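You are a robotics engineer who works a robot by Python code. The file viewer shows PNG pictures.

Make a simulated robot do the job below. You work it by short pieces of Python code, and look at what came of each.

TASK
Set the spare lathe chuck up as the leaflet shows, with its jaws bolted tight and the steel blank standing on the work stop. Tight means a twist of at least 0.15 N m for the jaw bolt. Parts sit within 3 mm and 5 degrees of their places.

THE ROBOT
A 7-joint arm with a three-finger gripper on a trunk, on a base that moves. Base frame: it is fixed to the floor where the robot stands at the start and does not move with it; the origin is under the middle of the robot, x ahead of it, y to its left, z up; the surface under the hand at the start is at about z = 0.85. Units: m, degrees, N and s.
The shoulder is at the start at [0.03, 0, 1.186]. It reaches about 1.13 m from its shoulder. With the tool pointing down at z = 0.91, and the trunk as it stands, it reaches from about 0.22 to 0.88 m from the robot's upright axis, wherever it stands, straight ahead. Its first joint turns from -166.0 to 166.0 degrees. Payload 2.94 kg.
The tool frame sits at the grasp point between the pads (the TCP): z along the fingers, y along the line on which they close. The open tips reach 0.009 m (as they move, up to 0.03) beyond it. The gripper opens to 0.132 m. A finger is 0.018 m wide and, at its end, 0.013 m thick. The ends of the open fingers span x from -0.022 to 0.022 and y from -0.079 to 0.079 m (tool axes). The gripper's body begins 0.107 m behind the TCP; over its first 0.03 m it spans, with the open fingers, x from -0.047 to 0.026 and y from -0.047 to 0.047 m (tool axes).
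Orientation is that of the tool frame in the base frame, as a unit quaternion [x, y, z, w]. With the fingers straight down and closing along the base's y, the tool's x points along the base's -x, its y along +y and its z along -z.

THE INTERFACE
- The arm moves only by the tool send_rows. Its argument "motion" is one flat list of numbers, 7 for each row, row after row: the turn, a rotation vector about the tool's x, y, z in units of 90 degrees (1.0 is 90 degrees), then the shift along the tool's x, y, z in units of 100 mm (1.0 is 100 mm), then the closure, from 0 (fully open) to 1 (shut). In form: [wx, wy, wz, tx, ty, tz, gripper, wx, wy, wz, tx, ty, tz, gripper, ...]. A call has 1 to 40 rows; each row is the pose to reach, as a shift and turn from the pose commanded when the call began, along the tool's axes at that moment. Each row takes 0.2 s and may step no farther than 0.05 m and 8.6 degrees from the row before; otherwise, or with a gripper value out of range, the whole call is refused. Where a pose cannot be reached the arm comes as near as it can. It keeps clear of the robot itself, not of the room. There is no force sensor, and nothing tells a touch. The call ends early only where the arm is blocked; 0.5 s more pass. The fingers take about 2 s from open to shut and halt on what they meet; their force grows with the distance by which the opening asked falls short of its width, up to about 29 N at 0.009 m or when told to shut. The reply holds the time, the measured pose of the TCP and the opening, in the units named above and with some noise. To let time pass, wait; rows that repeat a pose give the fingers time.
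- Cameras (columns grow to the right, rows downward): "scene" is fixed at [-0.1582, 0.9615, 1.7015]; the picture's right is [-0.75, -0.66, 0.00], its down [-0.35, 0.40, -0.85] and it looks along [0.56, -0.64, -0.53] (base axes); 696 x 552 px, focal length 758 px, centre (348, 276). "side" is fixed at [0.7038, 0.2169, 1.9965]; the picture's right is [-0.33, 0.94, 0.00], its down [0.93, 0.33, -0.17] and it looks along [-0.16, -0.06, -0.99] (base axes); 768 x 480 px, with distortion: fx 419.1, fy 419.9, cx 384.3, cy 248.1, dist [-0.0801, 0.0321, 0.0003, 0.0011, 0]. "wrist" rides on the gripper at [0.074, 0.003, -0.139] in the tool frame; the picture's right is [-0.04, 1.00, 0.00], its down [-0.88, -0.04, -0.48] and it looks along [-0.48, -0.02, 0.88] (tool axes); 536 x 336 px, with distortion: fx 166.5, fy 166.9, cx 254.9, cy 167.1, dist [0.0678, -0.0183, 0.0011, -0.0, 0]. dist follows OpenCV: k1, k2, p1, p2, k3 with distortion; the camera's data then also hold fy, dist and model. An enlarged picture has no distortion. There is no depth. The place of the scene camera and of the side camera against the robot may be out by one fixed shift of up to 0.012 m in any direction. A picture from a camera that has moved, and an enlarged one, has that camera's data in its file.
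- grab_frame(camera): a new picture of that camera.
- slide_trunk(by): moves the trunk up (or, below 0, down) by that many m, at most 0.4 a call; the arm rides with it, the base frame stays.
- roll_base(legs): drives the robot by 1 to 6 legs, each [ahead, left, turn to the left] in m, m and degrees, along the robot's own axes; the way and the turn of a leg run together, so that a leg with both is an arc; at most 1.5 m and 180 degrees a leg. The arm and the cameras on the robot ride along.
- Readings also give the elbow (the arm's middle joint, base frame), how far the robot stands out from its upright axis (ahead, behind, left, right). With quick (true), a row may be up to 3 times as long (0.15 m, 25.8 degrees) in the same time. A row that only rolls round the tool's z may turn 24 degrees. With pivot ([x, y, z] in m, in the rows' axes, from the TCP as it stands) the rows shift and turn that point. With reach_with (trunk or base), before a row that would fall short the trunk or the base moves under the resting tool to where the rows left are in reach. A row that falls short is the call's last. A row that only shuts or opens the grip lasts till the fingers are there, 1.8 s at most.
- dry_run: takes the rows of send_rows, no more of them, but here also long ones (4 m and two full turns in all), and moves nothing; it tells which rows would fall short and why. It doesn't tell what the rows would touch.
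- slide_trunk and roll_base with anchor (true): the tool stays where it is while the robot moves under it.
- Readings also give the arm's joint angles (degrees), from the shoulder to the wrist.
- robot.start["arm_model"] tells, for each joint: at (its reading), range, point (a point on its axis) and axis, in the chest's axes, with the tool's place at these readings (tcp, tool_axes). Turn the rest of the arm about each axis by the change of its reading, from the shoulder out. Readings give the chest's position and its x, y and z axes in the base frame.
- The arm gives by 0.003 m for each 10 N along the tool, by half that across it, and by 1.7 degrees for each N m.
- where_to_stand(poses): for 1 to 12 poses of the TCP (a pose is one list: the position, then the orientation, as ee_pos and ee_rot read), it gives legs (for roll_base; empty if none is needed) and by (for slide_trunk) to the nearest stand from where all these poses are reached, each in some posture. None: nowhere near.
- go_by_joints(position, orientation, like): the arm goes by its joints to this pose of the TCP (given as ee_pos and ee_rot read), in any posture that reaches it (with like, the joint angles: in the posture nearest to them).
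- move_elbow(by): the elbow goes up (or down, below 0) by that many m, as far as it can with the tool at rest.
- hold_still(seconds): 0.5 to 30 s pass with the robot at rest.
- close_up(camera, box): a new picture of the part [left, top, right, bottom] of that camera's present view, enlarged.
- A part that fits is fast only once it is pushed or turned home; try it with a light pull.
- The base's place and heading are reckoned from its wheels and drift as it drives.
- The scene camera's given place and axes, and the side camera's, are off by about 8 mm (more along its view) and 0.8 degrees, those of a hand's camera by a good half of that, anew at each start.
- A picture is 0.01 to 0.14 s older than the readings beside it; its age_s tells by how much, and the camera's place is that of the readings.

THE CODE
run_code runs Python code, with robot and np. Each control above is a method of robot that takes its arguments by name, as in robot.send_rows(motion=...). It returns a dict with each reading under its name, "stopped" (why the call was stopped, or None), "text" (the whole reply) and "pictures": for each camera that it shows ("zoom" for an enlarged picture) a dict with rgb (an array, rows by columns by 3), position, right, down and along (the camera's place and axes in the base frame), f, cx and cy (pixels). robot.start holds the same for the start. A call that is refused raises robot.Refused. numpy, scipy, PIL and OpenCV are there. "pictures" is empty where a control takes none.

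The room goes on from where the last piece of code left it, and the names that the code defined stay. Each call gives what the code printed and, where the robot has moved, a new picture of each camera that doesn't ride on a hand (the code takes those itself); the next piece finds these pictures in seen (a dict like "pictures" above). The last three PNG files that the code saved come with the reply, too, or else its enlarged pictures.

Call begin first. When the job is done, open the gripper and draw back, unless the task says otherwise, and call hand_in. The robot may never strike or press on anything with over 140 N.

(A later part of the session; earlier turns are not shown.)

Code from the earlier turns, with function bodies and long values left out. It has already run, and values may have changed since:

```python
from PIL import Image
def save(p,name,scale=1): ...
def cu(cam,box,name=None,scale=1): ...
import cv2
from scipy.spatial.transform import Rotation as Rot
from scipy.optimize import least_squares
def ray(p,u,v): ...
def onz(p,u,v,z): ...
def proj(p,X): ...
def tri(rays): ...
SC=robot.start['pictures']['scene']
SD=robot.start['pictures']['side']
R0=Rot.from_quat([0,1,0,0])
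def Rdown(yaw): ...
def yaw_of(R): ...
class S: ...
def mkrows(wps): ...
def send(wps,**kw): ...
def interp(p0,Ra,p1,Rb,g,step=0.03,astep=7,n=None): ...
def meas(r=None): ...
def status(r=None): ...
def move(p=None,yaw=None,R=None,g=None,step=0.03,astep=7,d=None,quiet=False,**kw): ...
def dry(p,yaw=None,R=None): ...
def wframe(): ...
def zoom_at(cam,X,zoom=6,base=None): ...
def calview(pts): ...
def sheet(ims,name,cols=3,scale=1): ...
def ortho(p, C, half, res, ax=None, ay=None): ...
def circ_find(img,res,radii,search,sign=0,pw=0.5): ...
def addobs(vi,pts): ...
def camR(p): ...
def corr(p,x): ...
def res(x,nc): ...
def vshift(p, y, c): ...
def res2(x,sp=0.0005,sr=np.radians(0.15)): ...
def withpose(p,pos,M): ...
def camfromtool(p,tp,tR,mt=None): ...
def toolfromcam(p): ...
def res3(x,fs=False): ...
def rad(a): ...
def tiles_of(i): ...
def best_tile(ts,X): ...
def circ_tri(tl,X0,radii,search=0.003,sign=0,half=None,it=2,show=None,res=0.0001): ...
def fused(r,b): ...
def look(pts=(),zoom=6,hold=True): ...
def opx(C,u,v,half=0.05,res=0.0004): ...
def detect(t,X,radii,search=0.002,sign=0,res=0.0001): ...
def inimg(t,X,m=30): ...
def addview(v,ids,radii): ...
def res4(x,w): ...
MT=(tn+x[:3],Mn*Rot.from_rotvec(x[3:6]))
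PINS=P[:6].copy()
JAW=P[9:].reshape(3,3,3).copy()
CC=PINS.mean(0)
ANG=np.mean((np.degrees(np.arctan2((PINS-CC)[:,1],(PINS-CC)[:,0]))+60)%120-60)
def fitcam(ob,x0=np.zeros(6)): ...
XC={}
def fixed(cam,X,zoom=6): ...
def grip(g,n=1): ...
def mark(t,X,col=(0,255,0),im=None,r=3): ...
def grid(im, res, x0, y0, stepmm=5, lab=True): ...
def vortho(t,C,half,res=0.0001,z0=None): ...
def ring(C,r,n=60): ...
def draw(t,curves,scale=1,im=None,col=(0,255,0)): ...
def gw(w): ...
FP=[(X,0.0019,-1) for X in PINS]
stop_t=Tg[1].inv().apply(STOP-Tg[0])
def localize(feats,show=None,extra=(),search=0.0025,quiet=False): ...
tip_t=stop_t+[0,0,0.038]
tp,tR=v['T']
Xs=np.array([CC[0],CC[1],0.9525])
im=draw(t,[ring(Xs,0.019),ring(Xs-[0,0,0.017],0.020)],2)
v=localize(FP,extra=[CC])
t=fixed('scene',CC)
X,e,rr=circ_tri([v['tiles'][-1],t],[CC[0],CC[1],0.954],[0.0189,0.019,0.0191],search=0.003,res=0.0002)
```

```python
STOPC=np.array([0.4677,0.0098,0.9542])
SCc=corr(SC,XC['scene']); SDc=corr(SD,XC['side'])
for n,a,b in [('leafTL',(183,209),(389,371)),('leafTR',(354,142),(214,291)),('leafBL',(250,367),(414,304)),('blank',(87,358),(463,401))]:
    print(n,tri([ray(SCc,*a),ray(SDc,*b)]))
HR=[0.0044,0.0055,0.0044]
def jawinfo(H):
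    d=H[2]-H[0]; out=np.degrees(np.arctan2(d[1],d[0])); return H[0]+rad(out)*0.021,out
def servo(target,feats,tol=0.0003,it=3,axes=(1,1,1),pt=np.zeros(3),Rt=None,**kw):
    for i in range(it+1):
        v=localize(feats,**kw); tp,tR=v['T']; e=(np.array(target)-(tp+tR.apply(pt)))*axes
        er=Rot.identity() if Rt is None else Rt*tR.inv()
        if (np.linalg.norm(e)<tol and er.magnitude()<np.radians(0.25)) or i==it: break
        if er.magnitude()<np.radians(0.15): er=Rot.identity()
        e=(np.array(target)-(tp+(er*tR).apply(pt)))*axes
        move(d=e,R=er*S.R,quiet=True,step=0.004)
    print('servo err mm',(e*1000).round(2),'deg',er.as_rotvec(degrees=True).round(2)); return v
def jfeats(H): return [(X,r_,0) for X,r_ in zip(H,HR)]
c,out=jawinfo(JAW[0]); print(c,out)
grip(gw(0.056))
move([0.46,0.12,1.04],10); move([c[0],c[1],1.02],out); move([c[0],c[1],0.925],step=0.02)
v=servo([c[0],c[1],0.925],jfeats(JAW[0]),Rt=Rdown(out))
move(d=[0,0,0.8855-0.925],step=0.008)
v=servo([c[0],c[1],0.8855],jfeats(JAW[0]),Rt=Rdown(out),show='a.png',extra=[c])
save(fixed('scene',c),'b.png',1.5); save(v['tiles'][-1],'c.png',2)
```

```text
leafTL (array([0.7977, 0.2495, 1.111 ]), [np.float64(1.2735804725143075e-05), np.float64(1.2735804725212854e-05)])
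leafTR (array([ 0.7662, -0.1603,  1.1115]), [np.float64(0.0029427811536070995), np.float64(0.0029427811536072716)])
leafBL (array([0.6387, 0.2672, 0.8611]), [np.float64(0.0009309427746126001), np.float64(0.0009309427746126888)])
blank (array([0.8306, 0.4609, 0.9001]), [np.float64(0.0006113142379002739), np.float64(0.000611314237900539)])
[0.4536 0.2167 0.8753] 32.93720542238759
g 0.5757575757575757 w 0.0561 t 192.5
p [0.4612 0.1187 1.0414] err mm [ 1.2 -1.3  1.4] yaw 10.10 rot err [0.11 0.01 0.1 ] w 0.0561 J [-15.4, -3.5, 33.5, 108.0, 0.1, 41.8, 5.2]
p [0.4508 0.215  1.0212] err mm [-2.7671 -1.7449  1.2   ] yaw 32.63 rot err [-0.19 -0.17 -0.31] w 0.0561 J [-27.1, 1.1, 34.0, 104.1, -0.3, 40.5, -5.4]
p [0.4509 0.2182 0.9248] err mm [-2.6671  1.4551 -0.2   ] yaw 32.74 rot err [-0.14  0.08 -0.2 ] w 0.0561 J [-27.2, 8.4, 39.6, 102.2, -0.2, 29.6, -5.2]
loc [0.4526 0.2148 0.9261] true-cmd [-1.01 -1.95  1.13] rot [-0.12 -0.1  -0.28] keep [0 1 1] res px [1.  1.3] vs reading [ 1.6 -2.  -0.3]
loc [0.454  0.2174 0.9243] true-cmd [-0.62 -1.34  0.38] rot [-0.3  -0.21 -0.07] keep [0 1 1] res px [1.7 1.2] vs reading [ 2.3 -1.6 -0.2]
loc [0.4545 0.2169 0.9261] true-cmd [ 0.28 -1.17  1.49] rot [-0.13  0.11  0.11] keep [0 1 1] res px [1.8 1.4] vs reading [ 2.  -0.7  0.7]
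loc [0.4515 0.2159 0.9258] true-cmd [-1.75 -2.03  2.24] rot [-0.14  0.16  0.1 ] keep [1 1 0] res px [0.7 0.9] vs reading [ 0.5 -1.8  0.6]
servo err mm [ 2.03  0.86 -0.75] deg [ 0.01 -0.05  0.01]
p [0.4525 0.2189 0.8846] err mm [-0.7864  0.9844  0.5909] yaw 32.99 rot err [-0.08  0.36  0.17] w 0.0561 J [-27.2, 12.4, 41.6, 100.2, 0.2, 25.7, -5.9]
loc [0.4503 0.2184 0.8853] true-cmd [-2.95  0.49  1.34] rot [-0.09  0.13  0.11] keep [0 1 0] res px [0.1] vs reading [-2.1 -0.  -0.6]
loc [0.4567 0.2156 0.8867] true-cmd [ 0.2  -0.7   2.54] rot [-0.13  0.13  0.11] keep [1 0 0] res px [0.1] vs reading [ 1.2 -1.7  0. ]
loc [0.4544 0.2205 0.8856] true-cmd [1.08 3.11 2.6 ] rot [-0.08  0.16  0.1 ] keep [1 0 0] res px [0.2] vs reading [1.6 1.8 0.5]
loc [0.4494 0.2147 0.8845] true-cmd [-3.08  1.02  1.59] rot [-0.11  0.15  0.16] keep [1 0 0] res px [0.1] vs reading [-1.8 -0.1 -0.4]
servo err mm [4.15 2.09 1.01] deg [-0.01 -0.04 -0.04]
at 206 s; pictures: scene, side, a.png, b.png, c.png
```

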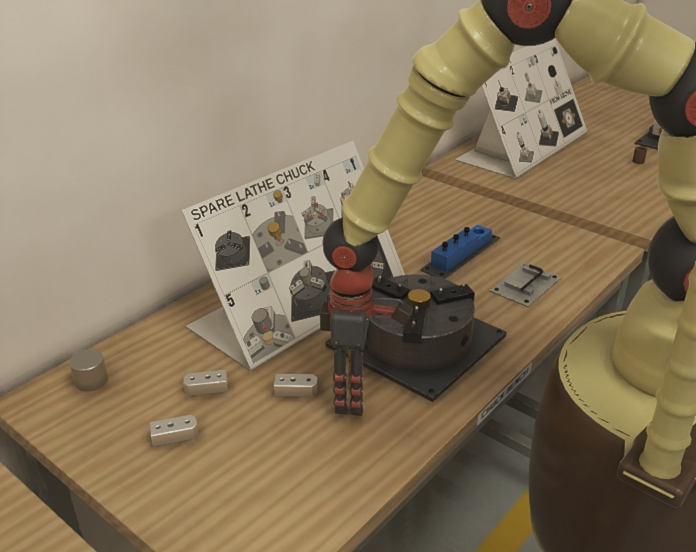

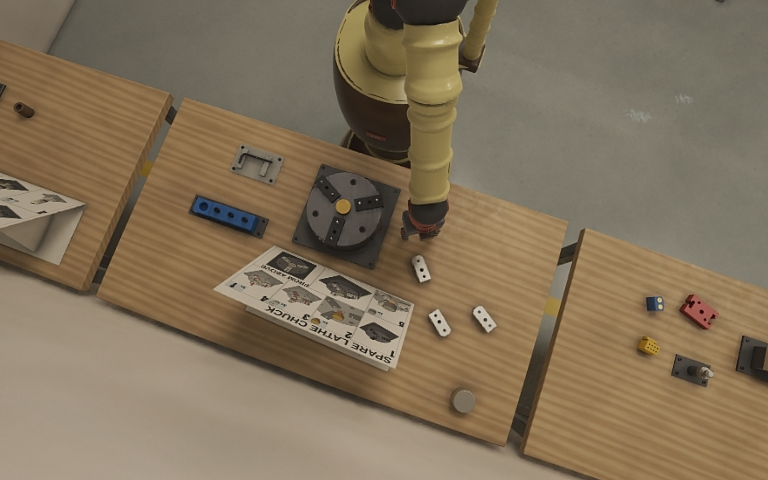

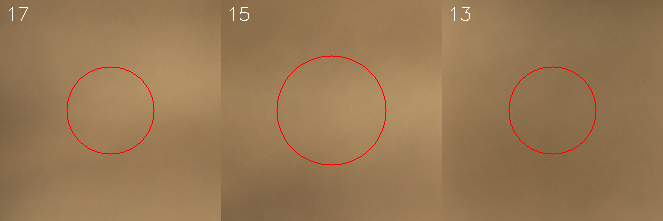

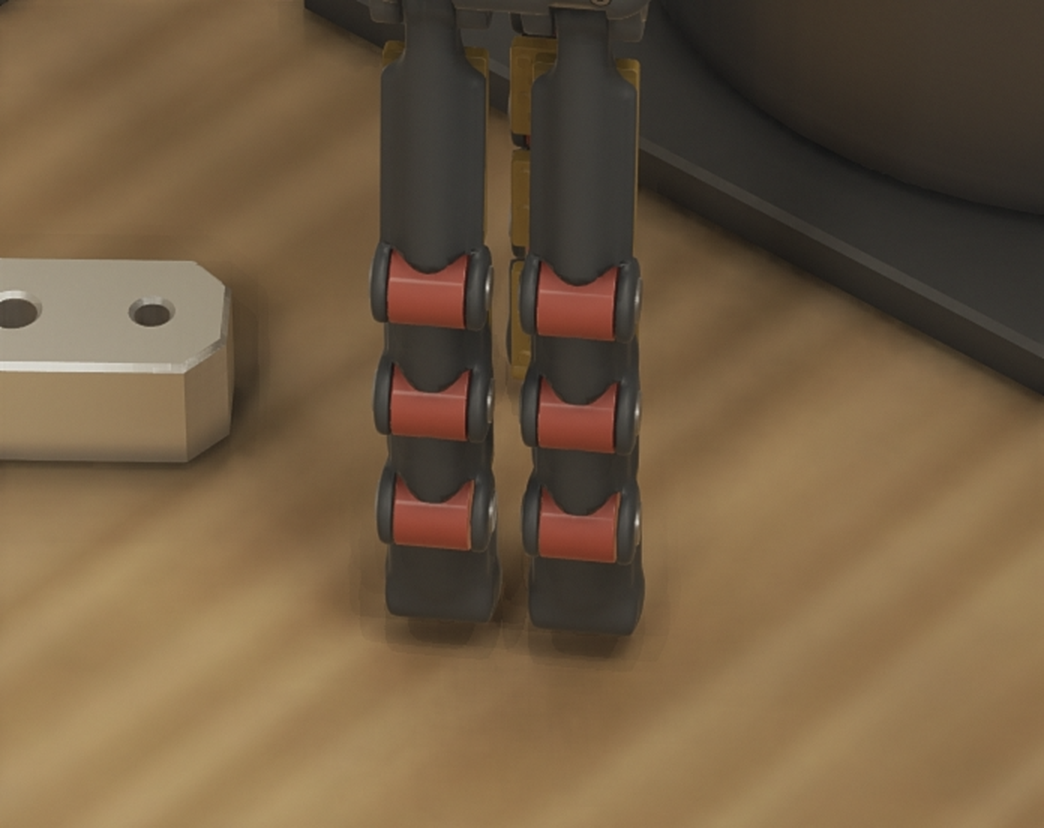

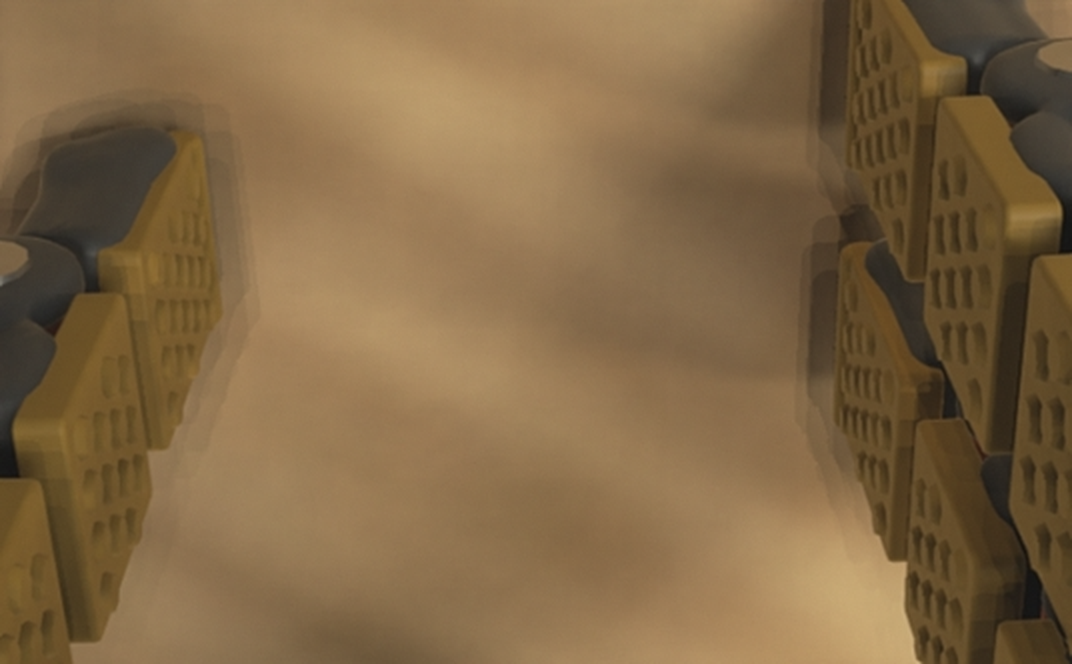

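```python
move(d=[0,0,0.10],step=0.015)
_loc=localize
class Lost(Exception): pass
def localize(feats,show=None,extra=(),search=0.0025,quiet=False,minscore=70,minn=2):
    v=look([f[0] for f in feats]+list(extra)); tp,tR=v['T']; ob=[]; ims=[]; off=[]; sc=[]
    for (X,r_,sg),t in zip(feats,v['tiles']):
        if t is None or not inimg(t,X,15): continue
        rs=0.0001 if r_<0.01 else 0.0002
        uv,Xp,bb=detect(t,X,[r_],search=search,sign=sg,res=rs); ob.append((t,np.array(X),uv)); off.append(Xp-X); sc.append(bb[0])
        im=ortho(t,Xp,rs*110,rs)[0].copy(); cv2.circle(im,(110,110),int(round(r_/rs)),(255,0,0),1); cv2.putText(im,'%d'%bb[0],(5,20),0,0.6,(255,255,255),1); ims.append(im)
    off=np.array(off); sc=np.array(sc)
    D=np.linalg.norm(off[:,None]-off[None],axis=2)<0.0008
    keep=D[np.argmax(D@(sc**2*(sc>minscore)))]&(sc>minscore)
    if show or keep.sum()<minn: sheet(ims,show or 'lost.png',cols=min(6,len(ims)))
    if keep.sum()<minn: raise Lost(str((sc.round(),(off*1000).round(1))))
    ob=[o for o,k in zip(ob,keep) if k]
    def f(y):
        T=(tp+y[:3],Rot.from_rotvec(y[3:])*tR)
        return np.r_[np.concatenate([(proj(camfromtool(t,*T),X)-uv)/0.5 for t,X,uv in ob]),y[:3]/0.0006,y[3:]/np.radians(0.07)]
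    s=least_squares(f,np.zeros(6),x_scale=0.001,loss='soft_l1',f_scale=2); y=s.x
    e=np.linalg.norm(s.fun[:-6].reshape(-1,2),axis=1)*0.5
    T=(tp+y[:3],Rot.from_rotvec(y[3:])*tR)
    v['T']=T; v['base']=camfromtool(v['base'],*T); v['tiles']=[None if t is None else camfromtool(t,*T) for t in v['tiles']]; v['e']=e
    if not quiet: print('loc',T[0],'true-cmd',((T[0]-S.p)*1000).round(2),'rot',(T[1]*S.R.inv()).as_rotvec(degrees=True).round(2),'keep',keep.astype(int),'res px',e.round(1),'vs reading',(y[:3]*1000).round(1))
    return v
ZJ=0.8753
c1=onz(SDc,421,268.5,ZJ); print(c1,onz(SCc,296,379,ZJ))
ims=[]
for cc in (c1,JAW[1,1],JAW[2,1]):
    for cam in ('side','scene'): ims.append(ortho(fixed(cam,cc),cc,0.05,0.0004)[0])
sheet(ims,'a.png',cols=6)
```

```text
p [0.4514 0.2149 0.985 ] err mm [-1.0919  1.2634  2.0975] yaw 32.99 rot err [-0.24  0.08  0.17] w 0.0561 J [-27.0, 3.5, 36.2, 103.8, 0.1, 36.3, -6.1]
[0.5428 0.253  0.8753] [0.543  0.2513 0.8753]
at 208 s; pictures: scene, side, a.png
```

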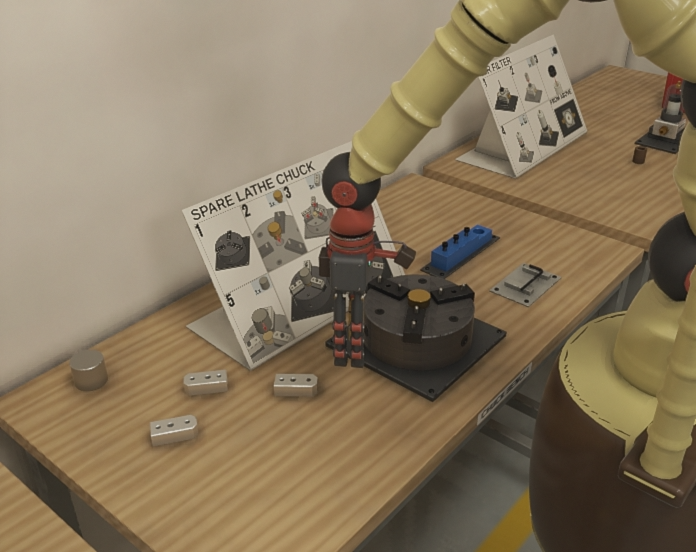

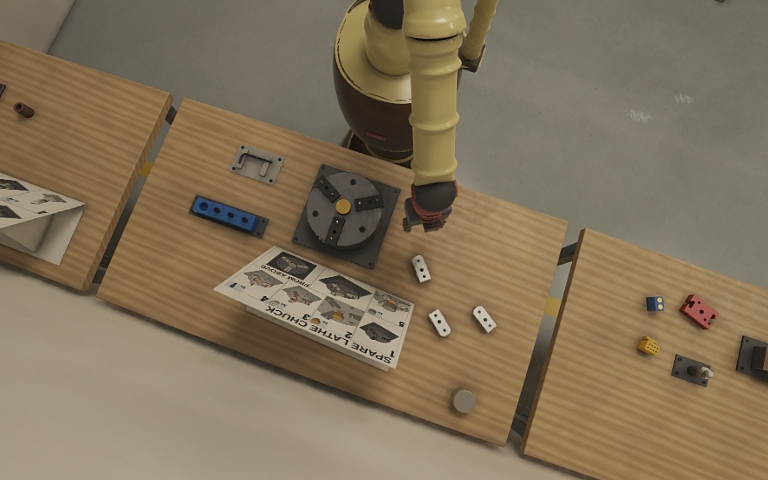

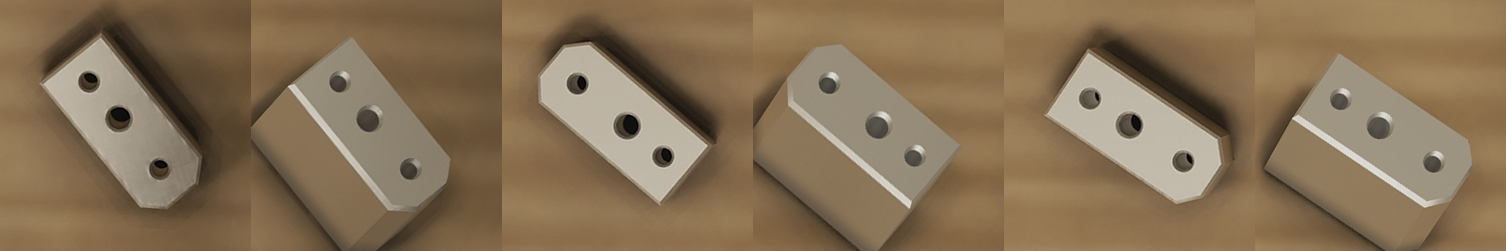

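```python
tl=[fixed('side',c1),fixed('scene',c1)]
H=[]
for j,(u,v_) in enumerate([(159,168),(118,118),(89,82)]):
    X,e,rr=circ_tri(tl,opx(c1,u,v_),[HR[j]],search=0.003,res=0.0001); print(X,e); X[2]=ZJ; H.append(X)
JAW[0]=np.array(H); c,out=jawinfo(JAW[0]); print(c,out)
move([c[0],c[1],0.985],out); move([c[0],c[1],0.925],step=0.02)
v=servo([c[0],c[1],0.925],jfeats(JAW[0]),Rt=Rdown(out),show='a.png',tol=0.0006,search=0.003)
```

```text
[0.5254 0.2392 0.8753] [0. 0.]
[0.5456 0.2555 0.8753] [0. 0.]
[0.5604 0.2676 0.8754] [0. 0.]
[0.5418 0.2525 0.8753] 39.03667308250054
p [0.5392 0.2533 0.986 ] err mm [-2.5568  0.8253  1.    ] yaw 38.79 rot err [ 0.18  0.18 -0.25] w 0.0561 J [-26.3, 15.1, 32.1, 89.8, 0.4, 42.7, -12.9]
p [0.5417 0.2547 0.9265] err mm [-0.0568  2.2253  1.5   ] yaw 38.79 rot err [ 0.18  0.18 -0.25] w 0.0561 J [-26.3, 19.6, 34.7, 88.4, 0.5, 36.9, -13.0]
loc [0.5411 0.254  0.9261] true-cmd [-0.69  1.52  1.09] rot [ 0.22  0.13 -0.25] keep [1 1 1] res px [0.5 0.3 0.2] vs reading [-0.7 -0.  -0.4]
loc [0.5411 0.2516 0.9259] true-cmd [-1.34  0.62  1.95] rot [ 0.05 -0.12 -0.01] keep [1 1 1] res px [0.5 0.6 0.2] vs reading [-0.6 -0.8 -0.2]
loc [0.542  0.2526 0.9245] true-cmd [-1.05  0.77  1.46] rot [-0.1  -0.05  0.03] keep [1 1 1] res px [0.5 0.1 0.4] vs reading [0.  0.7 0.2]
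servo err mm [-0.29 -0.16  0.49] deg [ 0.14 -0.08 -0.04]
at 213 s; pictures: scene, side, a.png
```

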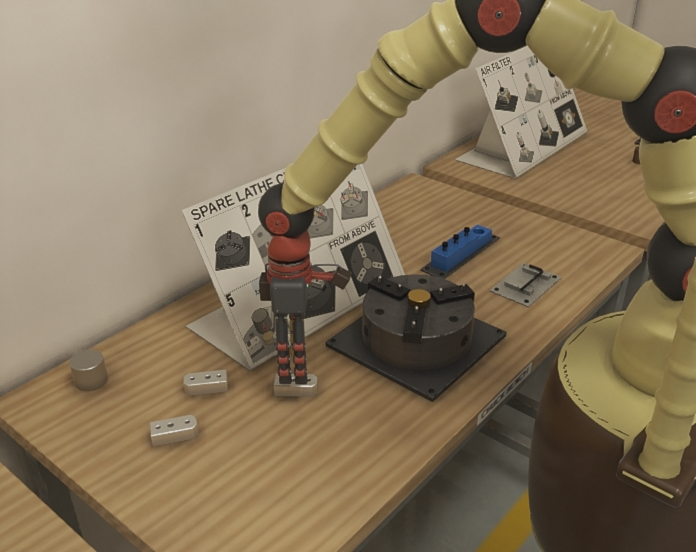

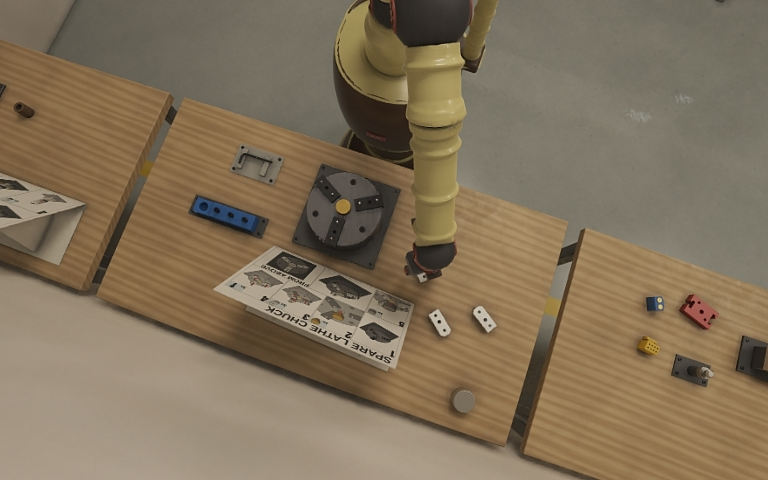

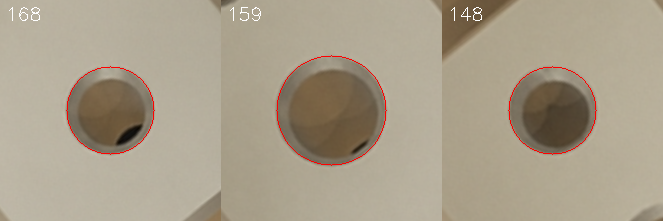

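```python
def inhand(Ht,show=None,search=0.003):
    # Ht: guess of the three holes in the tool frame; refit in the plane of the jaw top
    v=look([S.p+S.R.apply(h) for h in Ht]); tp,tR=v['T']; out=[]; ims=[]; sc=[]
    for h,t,r_ in zip(Ht,v['tiles'],HR):
        X=tp+tR.apply(h); im,G=ortho(t,X,0.010,0.00005,tR.apply([0,1,0]),tR.apply([-1,0,0])); b=circ_find(im[::2,::2],0.0001,[r_],search)
        Xp=G[2*b[2],2*b[1]]; im,G=ortho(t,Xp,0.007,0.00005,tR.apply([0,1,0]),tR.apply([-1,0,0])); b2=circ_find(im,0.00005,[r_-0.00005,r_,r_+0.00005],0.0003)
        out.append(tR.inv().apply(G[b2[2],b2[1]]-tp)); sc.append(b[0]); im=im.copy(); cv2.circle(im,(int(b2[1]),int(b2[2])),int(round(b2[3]/0.00005)),(255,0,0),1); ims.append(im)
    out=np.array(out)
    if show: sheet(ims,show)
    print('in hand mm',(out*1000).round(2).tolist(),'spacing %.2f'%(np.linalg.norm(out[2]-out[0])*1000),'scores',np.round(sc))
    return out
def pick_jaw(k,yaw):
    c,out=jawinfo(JAW[k])
    move(d=[0,0,0.8855-0.925],step=0.008)
    v=servo([c[0],c[1],0.8855],jfeats(JAW[k]),Rt=Rdown(yaw),tol=0.0006); tp,tR=v['T']
    Ht=tR.inv().apply(JAW[k]-tp); print(Ht*1000)
    grip(gw(0.036)); grip(gw(0.018),2)
    Ht=inhand(Ht)
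    move(d=[0,0,0.02],step=0.005); move(d=[0,0,0.12],step=0.02)
    return inhand(Ht,show='a.png')
Ht=pick_jaw(0,out)
```

```text
p [0.5418 0.2525 0.8849] err mm [-1.2939  0.6433  1.3502] yaw 39.15 rot err [-0.1  -0.05  0.1 ] w 0.0561 J [-26.2, 23.2, 36.2, 86.9, -0.1, 33.4, -12.8]
loc [0.5423 0.2521 0.885 ] true-cmd [-0.76  0.23  1.44] rot [-0.04 -0.09  0.03] keep [1 1 1] res px [0.2 0.4 0.3] vs reading [ 0.2 -0.3  0.1]
loc [0.5412 0.2524 0.8851] true-cmd [-1.3   0.14  1.01] rot [ 0.   -0.03  0.06] keep [1 1 1] res px [0.4 0.4 0.2] vs reading [ 0.3 -0.6 -0.5]
loc [0.5423 0.2535 0.8849] true-cmd [-0.8   1.17  0.42] rot [-0.1  -0.14  0.06] keep [1 1 1] res px [0.5 0.4 0.4] vs reading [-0.4 -0.6  0.2]
loc [0.5418 0.2519 0.8866] true-cmd [-0.76  0.61  1.52] rot [-0.25 -0.19  0.14] keep [1 1 1] res px [0.1 0.4 0.2] vs reading [-0.3 -0.6 -0.1]
servo err mm [-0.04  0.56 -1.1 ] deg [ 0.16  0.05 -0.08]
[[ 20.6654   0.5191  11.3231]
 [ -5.2907   0.422   11.2948]
 [-24.3024   0.4573  11.2737]]
g 0.7272727272727273 w 0.0359 t 219.3
g 0.8636363636363636 w 0.0318 t 220.5
in hand mm [[20.07, -0.58, 11.32], [-5.99, -0.53, 11.29], [-25.1, -0.49, 11.27]] spacing 45.17 scores [164. 167. 150.]
p [0.5413 0.253  0.9062] err mm [-1.2565  1.6976  1.118 ] yaw 39.15 rot err [-0.39 -0.01  0.18] w 0.0318 J [-26.3, 21.4, 35.4, 87.7, -0.2, 35.5, -12.7]
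p [0.5412 0.2525 1.0259] err mm [-1.3565  1.1976  0.818 ] yaw 39.15 rot err [-0.39 -0.01  0.18] w 0.0318 J [-26.3, 13.0, 30.0, 89.6, -0.1, 47.3, -12.8]
in hand mm [[20.12, -0.58, 11.32], [-6.04, -0.53, 11.29], [-25.05, -0.49, 11.27]] spacing 45.17 scores [167. 168. 158.]
at 224 s; pictures: scene, side, a.png
```

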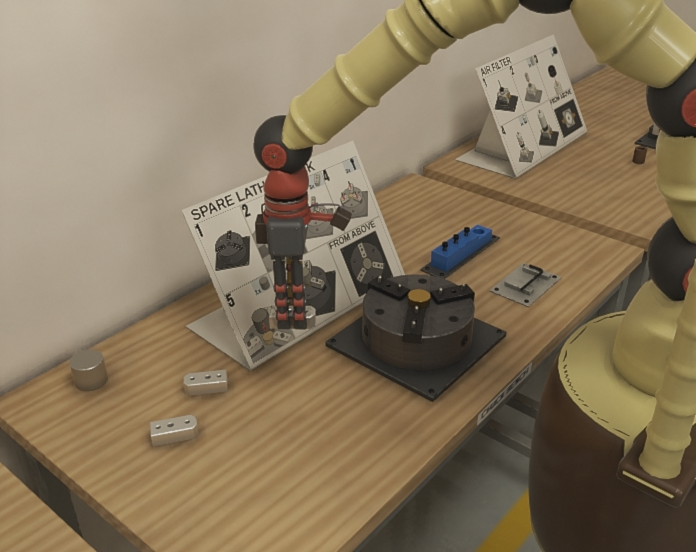

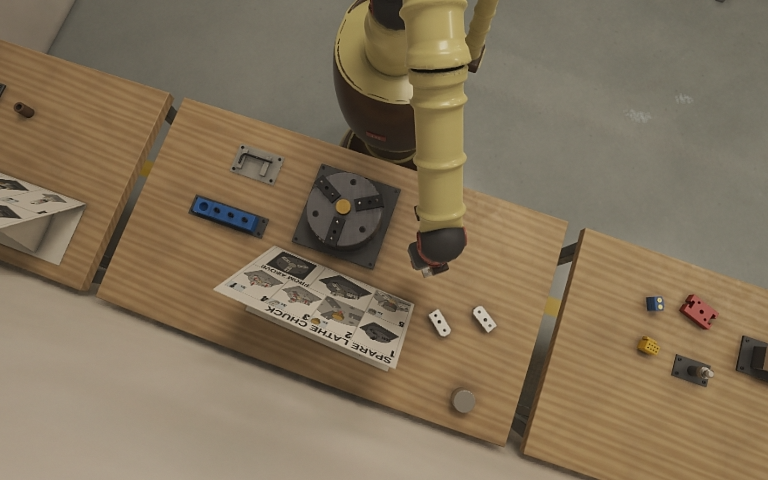

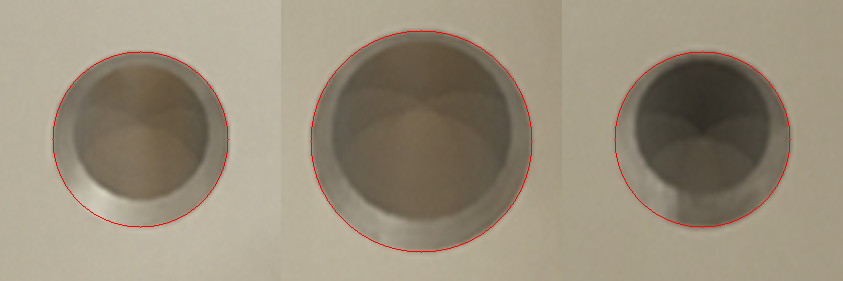

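```python
def rescale(Ht):
    return MT[0]+(Ht-MT[0])*0.045/np.linalg.norm(Ht[2]-Ht[0])
def place_pose(Ht,m,zb):
    pi,po=PINS[2*m:2*m+2] if m==2 else PINS[2*m:2*m+2]
    if np.linalg.norm((pi-CC)[:2])>np.linalg.norm((po-CC)[:2]): pi,po=po,pi
    d=R0.apply(Ht[2]-Ht[0]); yaw=np.degrees(np.arctan2(*(po-pi)[1::-1])-np.arctan2(d[1],d[0])); yaw=(yaw+180)%360-180
    mid=(Ht[0]+Ht[2])/2+[0,0,0.025]; tgt=(pi+po)/2; tgt[2]=zb
    return tgt,yaw,mid
def jaw_outline(Hw,h=0.025):
    u=(Hw[2]-Hw[0]); u/=np.linalg.norm(u); w=np.cross([0,0,1],u); w/=np.linalg.norm(w); n=np.cross(u,w)
    pts=np.array([Hw[0]+u*a+w*b for a,b in [(-0.017,-0.008),(-0.017,0.008),(-0.009,0.016),(0.058,0.016),(0.058,-0.016),(-0.009,-0.016),(-0.017,-0.008)]])
    return [pts,pts-n*h]+[ring(X,r_) for X,r_ in zip(Hw,HR)]
Hr=rescale(Ht); print(Hr*1000)
tgt,yaw,mid=place_pose(Hr,2,0.962); print(tgt,yaw)
p=tgt-Rdown(yaw).apply(mid)
move([0.53,0.2,1.04],30,step=0.02); move([p[0],p[1],1.04],yaw,step=0.02); move(p,step=0.008)
FS=[(STOPC,0.01895,0)]
v=servo(tgt,FP+FS,pt=mid,Rt=Rdown(yaw),tol=0.0003,it=5,axes=(1,1,0),show='a.png')
tp,tR=v['T']; Hw=tp+tR.apply(Hr); t=fixed('scene',Hw[1]-[0,0,0.02])
Image.fromarray(draw(t,jaw_outline(Hw),2)).save('b.png'); save(v['base'],'c.png',2)
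```

```text
[[ 20.3075  -0.5735  10.7778]
 [ -5.7514  -0.5208  10.7495]
 [-24.6924  -0.4857  10.7286]]
[0.5334 0.0103 0.962 ] 0.27867877480562697
p [0.5284 0.2003 1.0413] err mm [-1.6  0.3  1.3] yaw 30.13 rot err [ 0.25 -0.05  0.13] w 0.0318 J [-21.7, 7.7, 30.8, 94.7, 0.3, 46.4, -8.6]
p [0.5303 0.0117 1.0403] err mm [-0.8956  0.9233  0.3   ] yaw 0.11 rot err [-0.    0.11 -0.16] w 0.0318 J [-1.3, 3.0, 32.1, 100.0, 0.0, 44.7, 1.2]
p [0.5299 0.0123 0.9994] err mm [-1.2956  1.5233  1.6468] yaw 0.11 rot err [-0.11  0.11 -0.16] w 0.0318 J [-1.3, 5.8, 34.5, 99.7, 0.0, 39.8, 1.1]
loc [0.5306 0.0117 0.999 ] true-cmd [-0.56  0.97  1.27] rot [ 0.    0.02 -0.13] keep [1 1 1 1 0 0 1] res px [0.6 0.9 0.1 0.2 0.2] vs reading [ 0.2  0.4 -0.5]
loc [0.5309 0.0109 0.9988] true-cmd [-0.84  1.09  1.1 ] rot [-0.08  0.1  -0.07] keep [1 1 1 1 0 0 1] res px [0.6 1.3 0.3 0.2 0.8] vs reading [ 0.2  0.5 -0.1]
loc [0.5318 0.0104 0.999 ] true-cmd [-0.25  0.68  1.21] rot [-0.08  0.07 -0.1 ] keep [1 1 1 1 0 0 1] res px [0.5 1.5 0.3 0.2 0.6] vs reading [ 0.4 -0.3 -0.3]
loc [0.5316 0.0115 0.9989] true-cmd [0.09 1.31 1.15] rot [-0.07  0.08 -0.09] keep [1 1 1 1 0 0 1] res px [0.6 1.5 0.8 0.2 1.4] vs reading [-0.4 -0.1 -0.1]
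loc [0.5307 0.0108 0.999 ] true-cmd [-0.42  1.33  1.29] rot [-0.05  0.06 -0.06] keep [1 1 1 1 0 0 1] res px [0.5 0.8 0.1 0.2 0.4] vs reading [ 0.4  0.4 -0.8]
loc [0.5313 0.01   0.9982] true-cmd [-0.35  0.55  0.49] rot [-0.03  0.02 -0.11] keep [1 1 1 1 0 0 1] res px [0.6 1.1 0.5 0.3 1.1] vs reading [-0.4  0.6 -0.4]
servo err mm [-0.1   0.77 -0.  ] deg [ 0.03 -0.02  0.11]
at 235 s; pictures: scene, side, a.png, b.png, c.png
```

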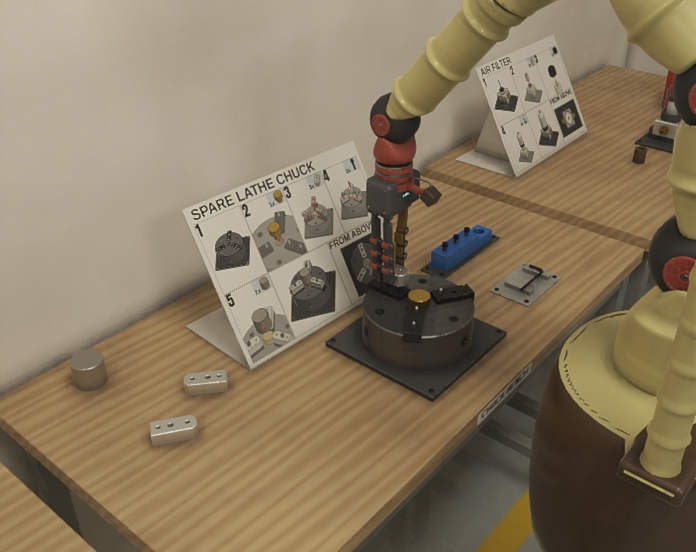

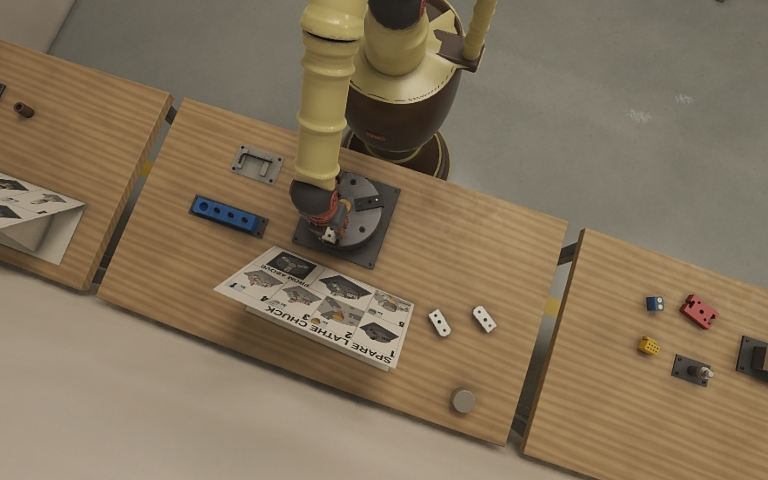

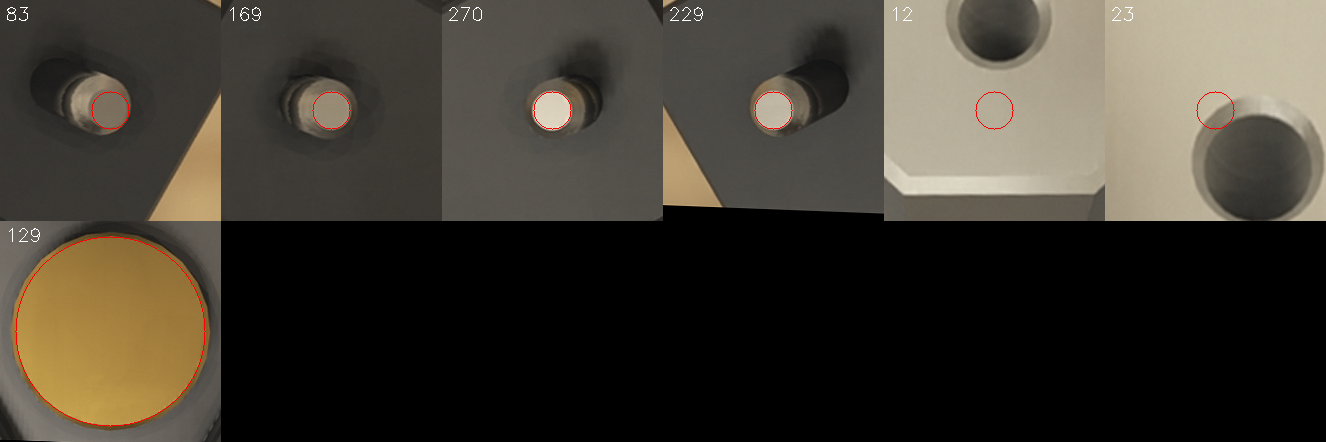

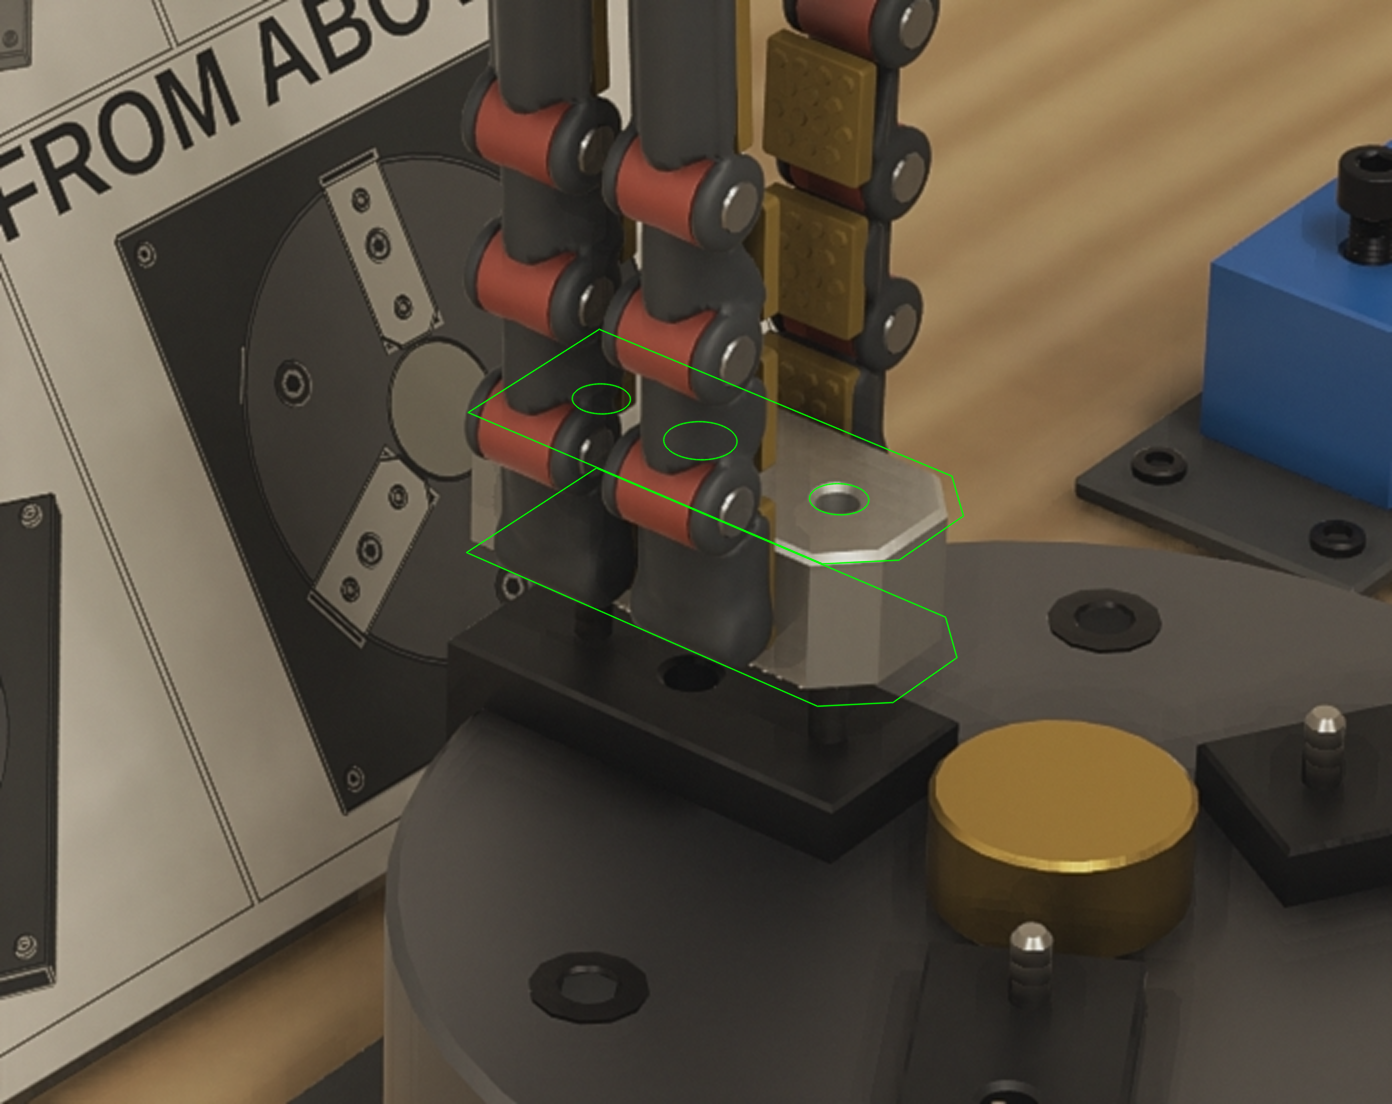

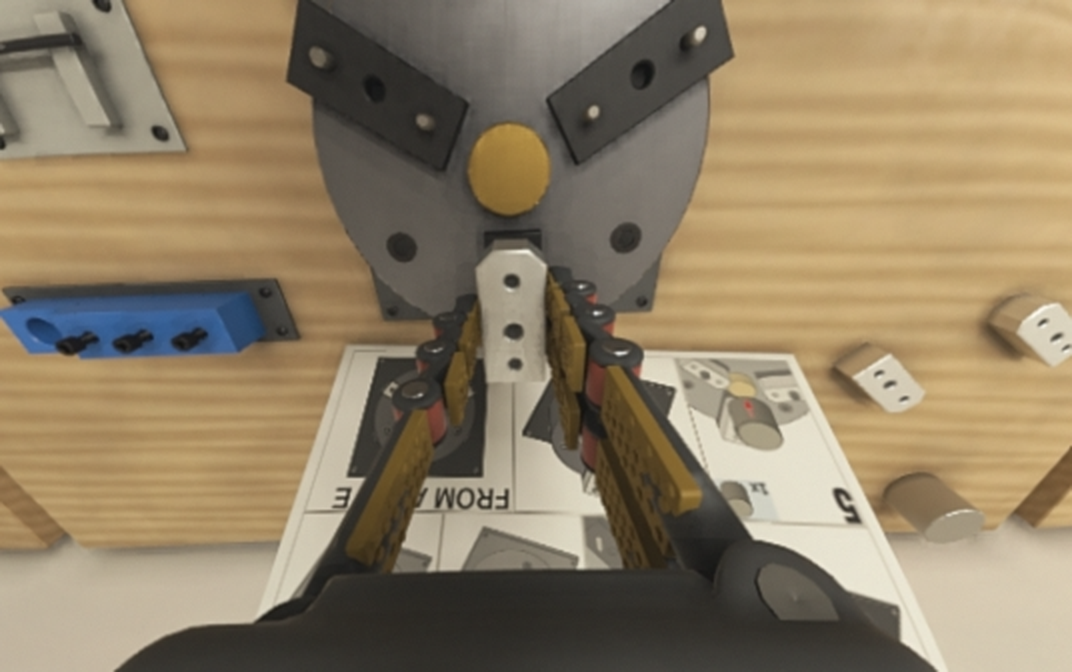

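```python
def descend(tgt,pt,zs,feats,gain=0.6,lim=0.004,v=None,step=0.002,**kw):
    # lower point pt (tool frame) to the heights zs, steering sideways to tgt; stop if held up
    v=v or localize(feats,quiet=True,**kw)
    for z in zs:
        tp,tR=v['T']; X=tp+tR.apply(pt); e=(tgt-X)*gain; e[2]=0
        zc=z-(tR.apply(pt))[2]-0.001
        move([S.p[0]+e[0],S.p[1]+e[1],zc],step=step,quiet=True)
        v=localize(feats,quiet=True,**kw); tp,tR=v['T']; X=tp+tR.apply(pt)
        print('z want %.4f is %.4f'%(z,X[2]),'side err',((X-tgt)[:2]*1000).round(2),'true-cmd',((tp-S.p)*1000).round(1),'rot',(tR*S.R.inv()).as_rotvec(degrees=True).round(2),'w',S.last['grip_width'])
        if tp[2]-S.p[2]>lim: print('held up'); break
    return v
v=descend(tgt,mid,[0.960,0.957,0.954,0.950,0.947,0.944,0.942],FP[:4]+FS,v=v)
inhand(Ht)
save(fixed('scene',tgt),'b.png',2)
```

```text
z want 0.9600 is 0.9599 side err [-0.55  0.52] true-cmd [-0.9  1.4  0.9] rot [-0.03  0.06 -0.1 ] w 0.0318
z want 0.9570 is 0.9576 side err [ 0.29 -0.03] true-cmd [-0.4  1.2  1.6] rot [-0.08  0.09 -0.13] w 0.0318
z want 0.9540 is 0.9544 side err [-0.11 -0.2 ] true-cmd [-0.6  1.   1.4] rot [-0.03  0.11 -0.09] w 0.0318
z want 0.9500 is 0.9507 side err [0.22 0.29] true-cmd [-0.4  1.4  1.7] rot [-0.1   0.06 -0.11] w 0.0318
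z want 0.9470 is 0.9470 side err [ 0.23 -0.16] true-cmd [-0.2  1.   1. ] rot [ 0.04  0.11 -0.06] w 0.0318
z want 0.9440 is 0.9451 side err [ 0.09 -0.26] true-cmd [-0.2  0.8  2.1] rot [ 0.01  0.06 -0.07] w 0.0318
z want 0.9420 is 0.9452 side err [ 0.08 -0.24] true-cmd [-0.1  0.7  4.2] rot [-0.05  0.14 -0.05] w 0.0318
held up
in hand mm [[20.12, -0.58, 11.32], [-5.99, -0.53, 11.29], [-25.05, -0.49, 11.27]] spacing 45.17 scores [133. 142. 162.]
at 245 s; pictures: scene, side, b.png
```

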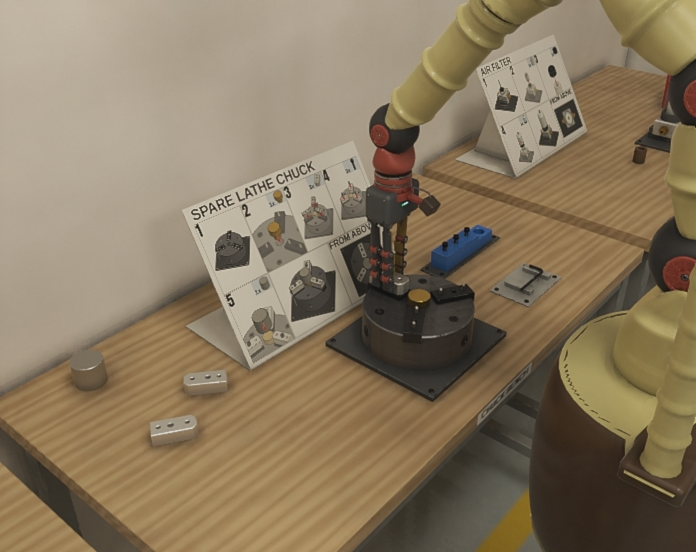

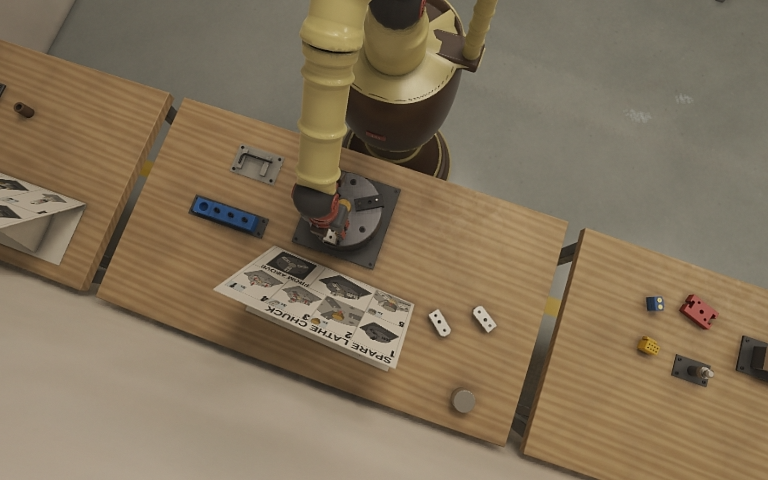

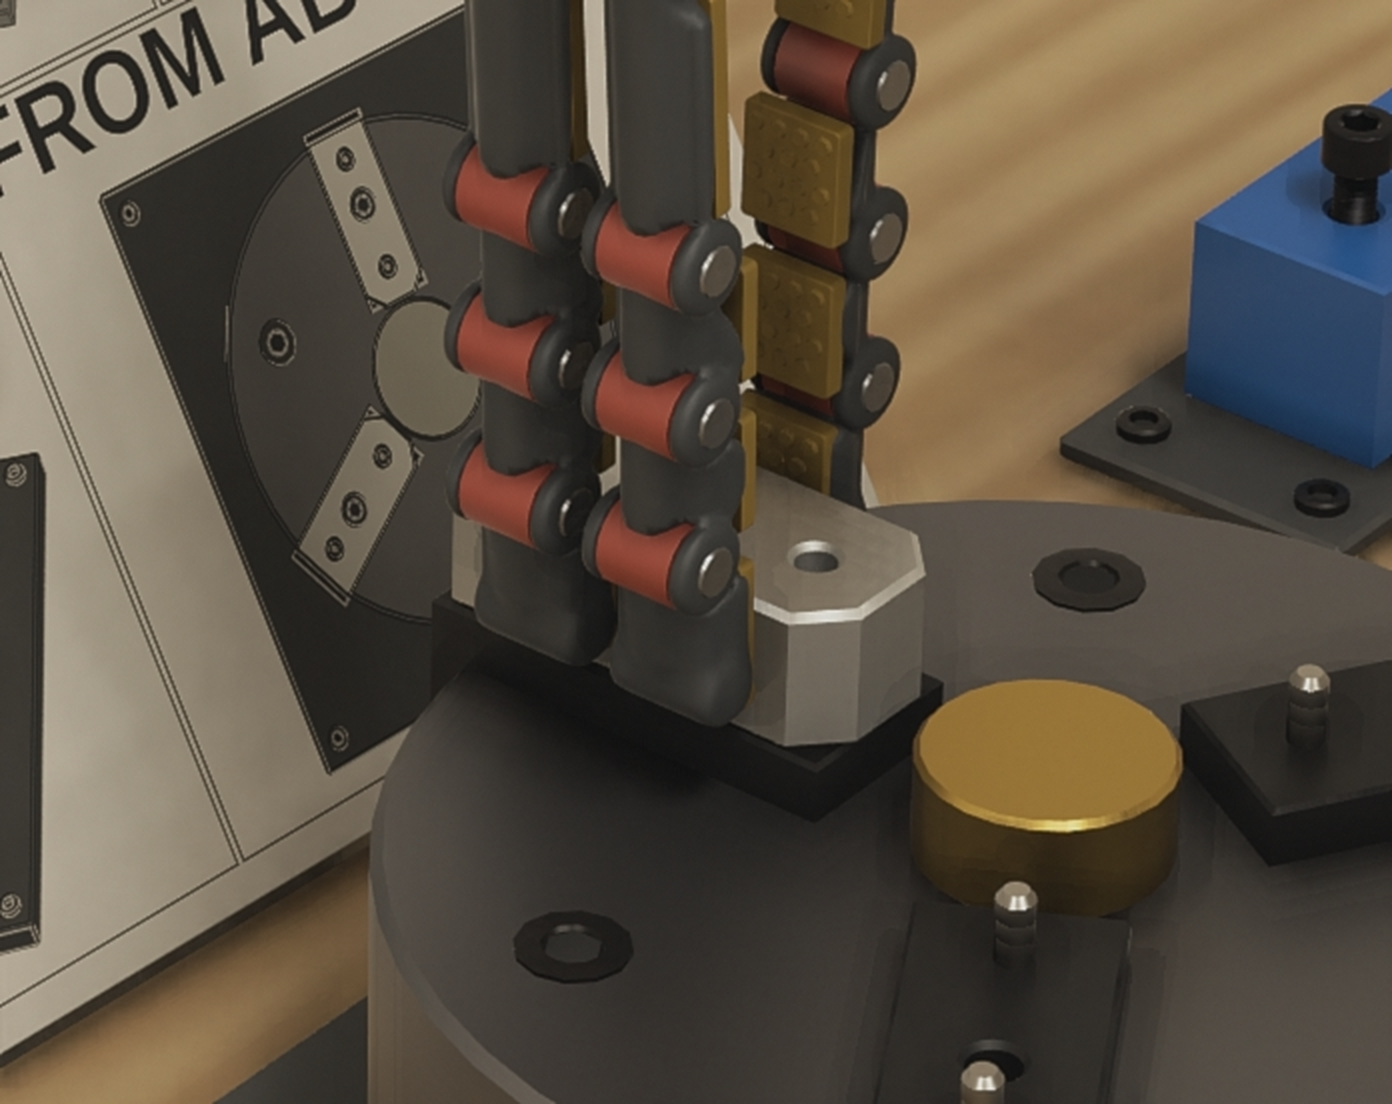

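```python
move(d=[0,0,0.002]); grip(gw(0.05),2); move(d=[0,0,0.05],step=0.01)
MA=[ANG-120,ANG+120,ANG]
def seatH(m): return np.array([[*(CC+rad(MA[m])*r_)[:2],0.970] for r_ in (0.043,0.069,0.088)])
SEAT={}
def check_seat(m,feats):
    H=seatH(m); v=localize(feats,extra=list(H)); t=fixed('scene',H[1]); out=[]
    for j in range(3):
        X,e,rr=circ_tri([v['tiles'][j-3],t],H[j],[HR[j]],search=0.002); print(X,((X-H[j])*1000).round(2),e.round(2)); out.append(X)
    return np.array(out)
move([0.47,0.01,1.04],-45)
SEAT[2]=check_seat(2,FP[:4]+FS)
grip(gw(0.056))
c,out=jawinfo(JAW[1]); yawB=out+180
move([0.48,0.2,1.05],0); move([0.58,0.36,1.03],yawB); move([c[0],c[1],0.99],yawB,step=0.02); 
v=localize(jfeats(JAW[1]),show='a.png',search=0.003); save(v['base'],'b.png',2)
```

```text
p [0.5314 0.0106 0.9803] err mm [-0.0937  0.7551  1.5443] yaw 0.11 rot err [-0.11  0.11 -0.16] w 0.0318 J [-1.1, 7.2, 35.5, 99.3, 0.0, 37.9, 0.9]
g 0.6212121212121212 w 0.0496 t 246.0
p [0.53   0.0104 1.0307] err mm [-1.4937  0.5551  1.9443] yaw 0.23 rot err [-0.12  0.23 -0.05] w 0.0496 J [-1.2, 3.9, 32.6, 99.8, -0.1, 43.8, 1.0]
p [0.4697 0.0118 1.0407] err mm [-0.3  1.8  0.7] yaw -45.18 rot err [-0.15 -0.06 -0.18] w 0.0496 J [-1.4, -4.7, 34.0, 108.9, -0.2, 41.4, 46.8]
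loc [0.4688 0.0113 1.0413] true-cmd [-1.23  1.33  1.27] rot [-0.14 -0.13 -0.08] keep [1 0 1 1 1] res px [0.3 0.1 0.5 0.5] vs reading [-0.8  0.1 -0.4]
[0.511  0.0099 0.9703] [ 0.05 -0.17  0.27] [0.09 0.09]
[0.5366 0.0091 0.9695] [-0.35 -1.17 -0.54] [1. 1.]
[0.5564 0.0086 0.9689] [ 0.46 -1.76 -1.05] [0.74 0.74]
g 0.5757575757575757 w 0.0556 t 250.6
p [0.479  0.2    1.0512] err mm [-1.   0.   1.2] yaw 0.00 rot err [-0.23 -0.   -0.  ] w 0.0556 J [-24.1, 1.4, 31.8, 101.3, -0.2, 45.3, 24.4]
p [0.5787 0.3616 1.0326] err mm [-1.3  1.6  2.6] yaw 49.90 rot err [-0.06 -0.15  0.13] w 0.0556 J [-33.5, 24.1, 25.2, 76.3, -0.3, 54.0, -16.2]
p [0.6629 0.3485 0.9926] err mm [-1.128   0.8774  2.6   ] yaw 49.80 rot err [-0.06 -0.15  0.02] w 0.0556 J [-28.8, 36.4, 22.0, 64.5, -0.2, 56.6, -20.8]
loc [0.6637 0.3478 0.9918] true-cmd [-0.31  0.19  1.76] rot [-0.08 -0.19 -0.01] keep [1 1 1] res px [0.1 0.2 0.2] vs reading [-0.2  0.2 -0.1]
at 257 s; pictures: scene, side, a.png, b.png
```

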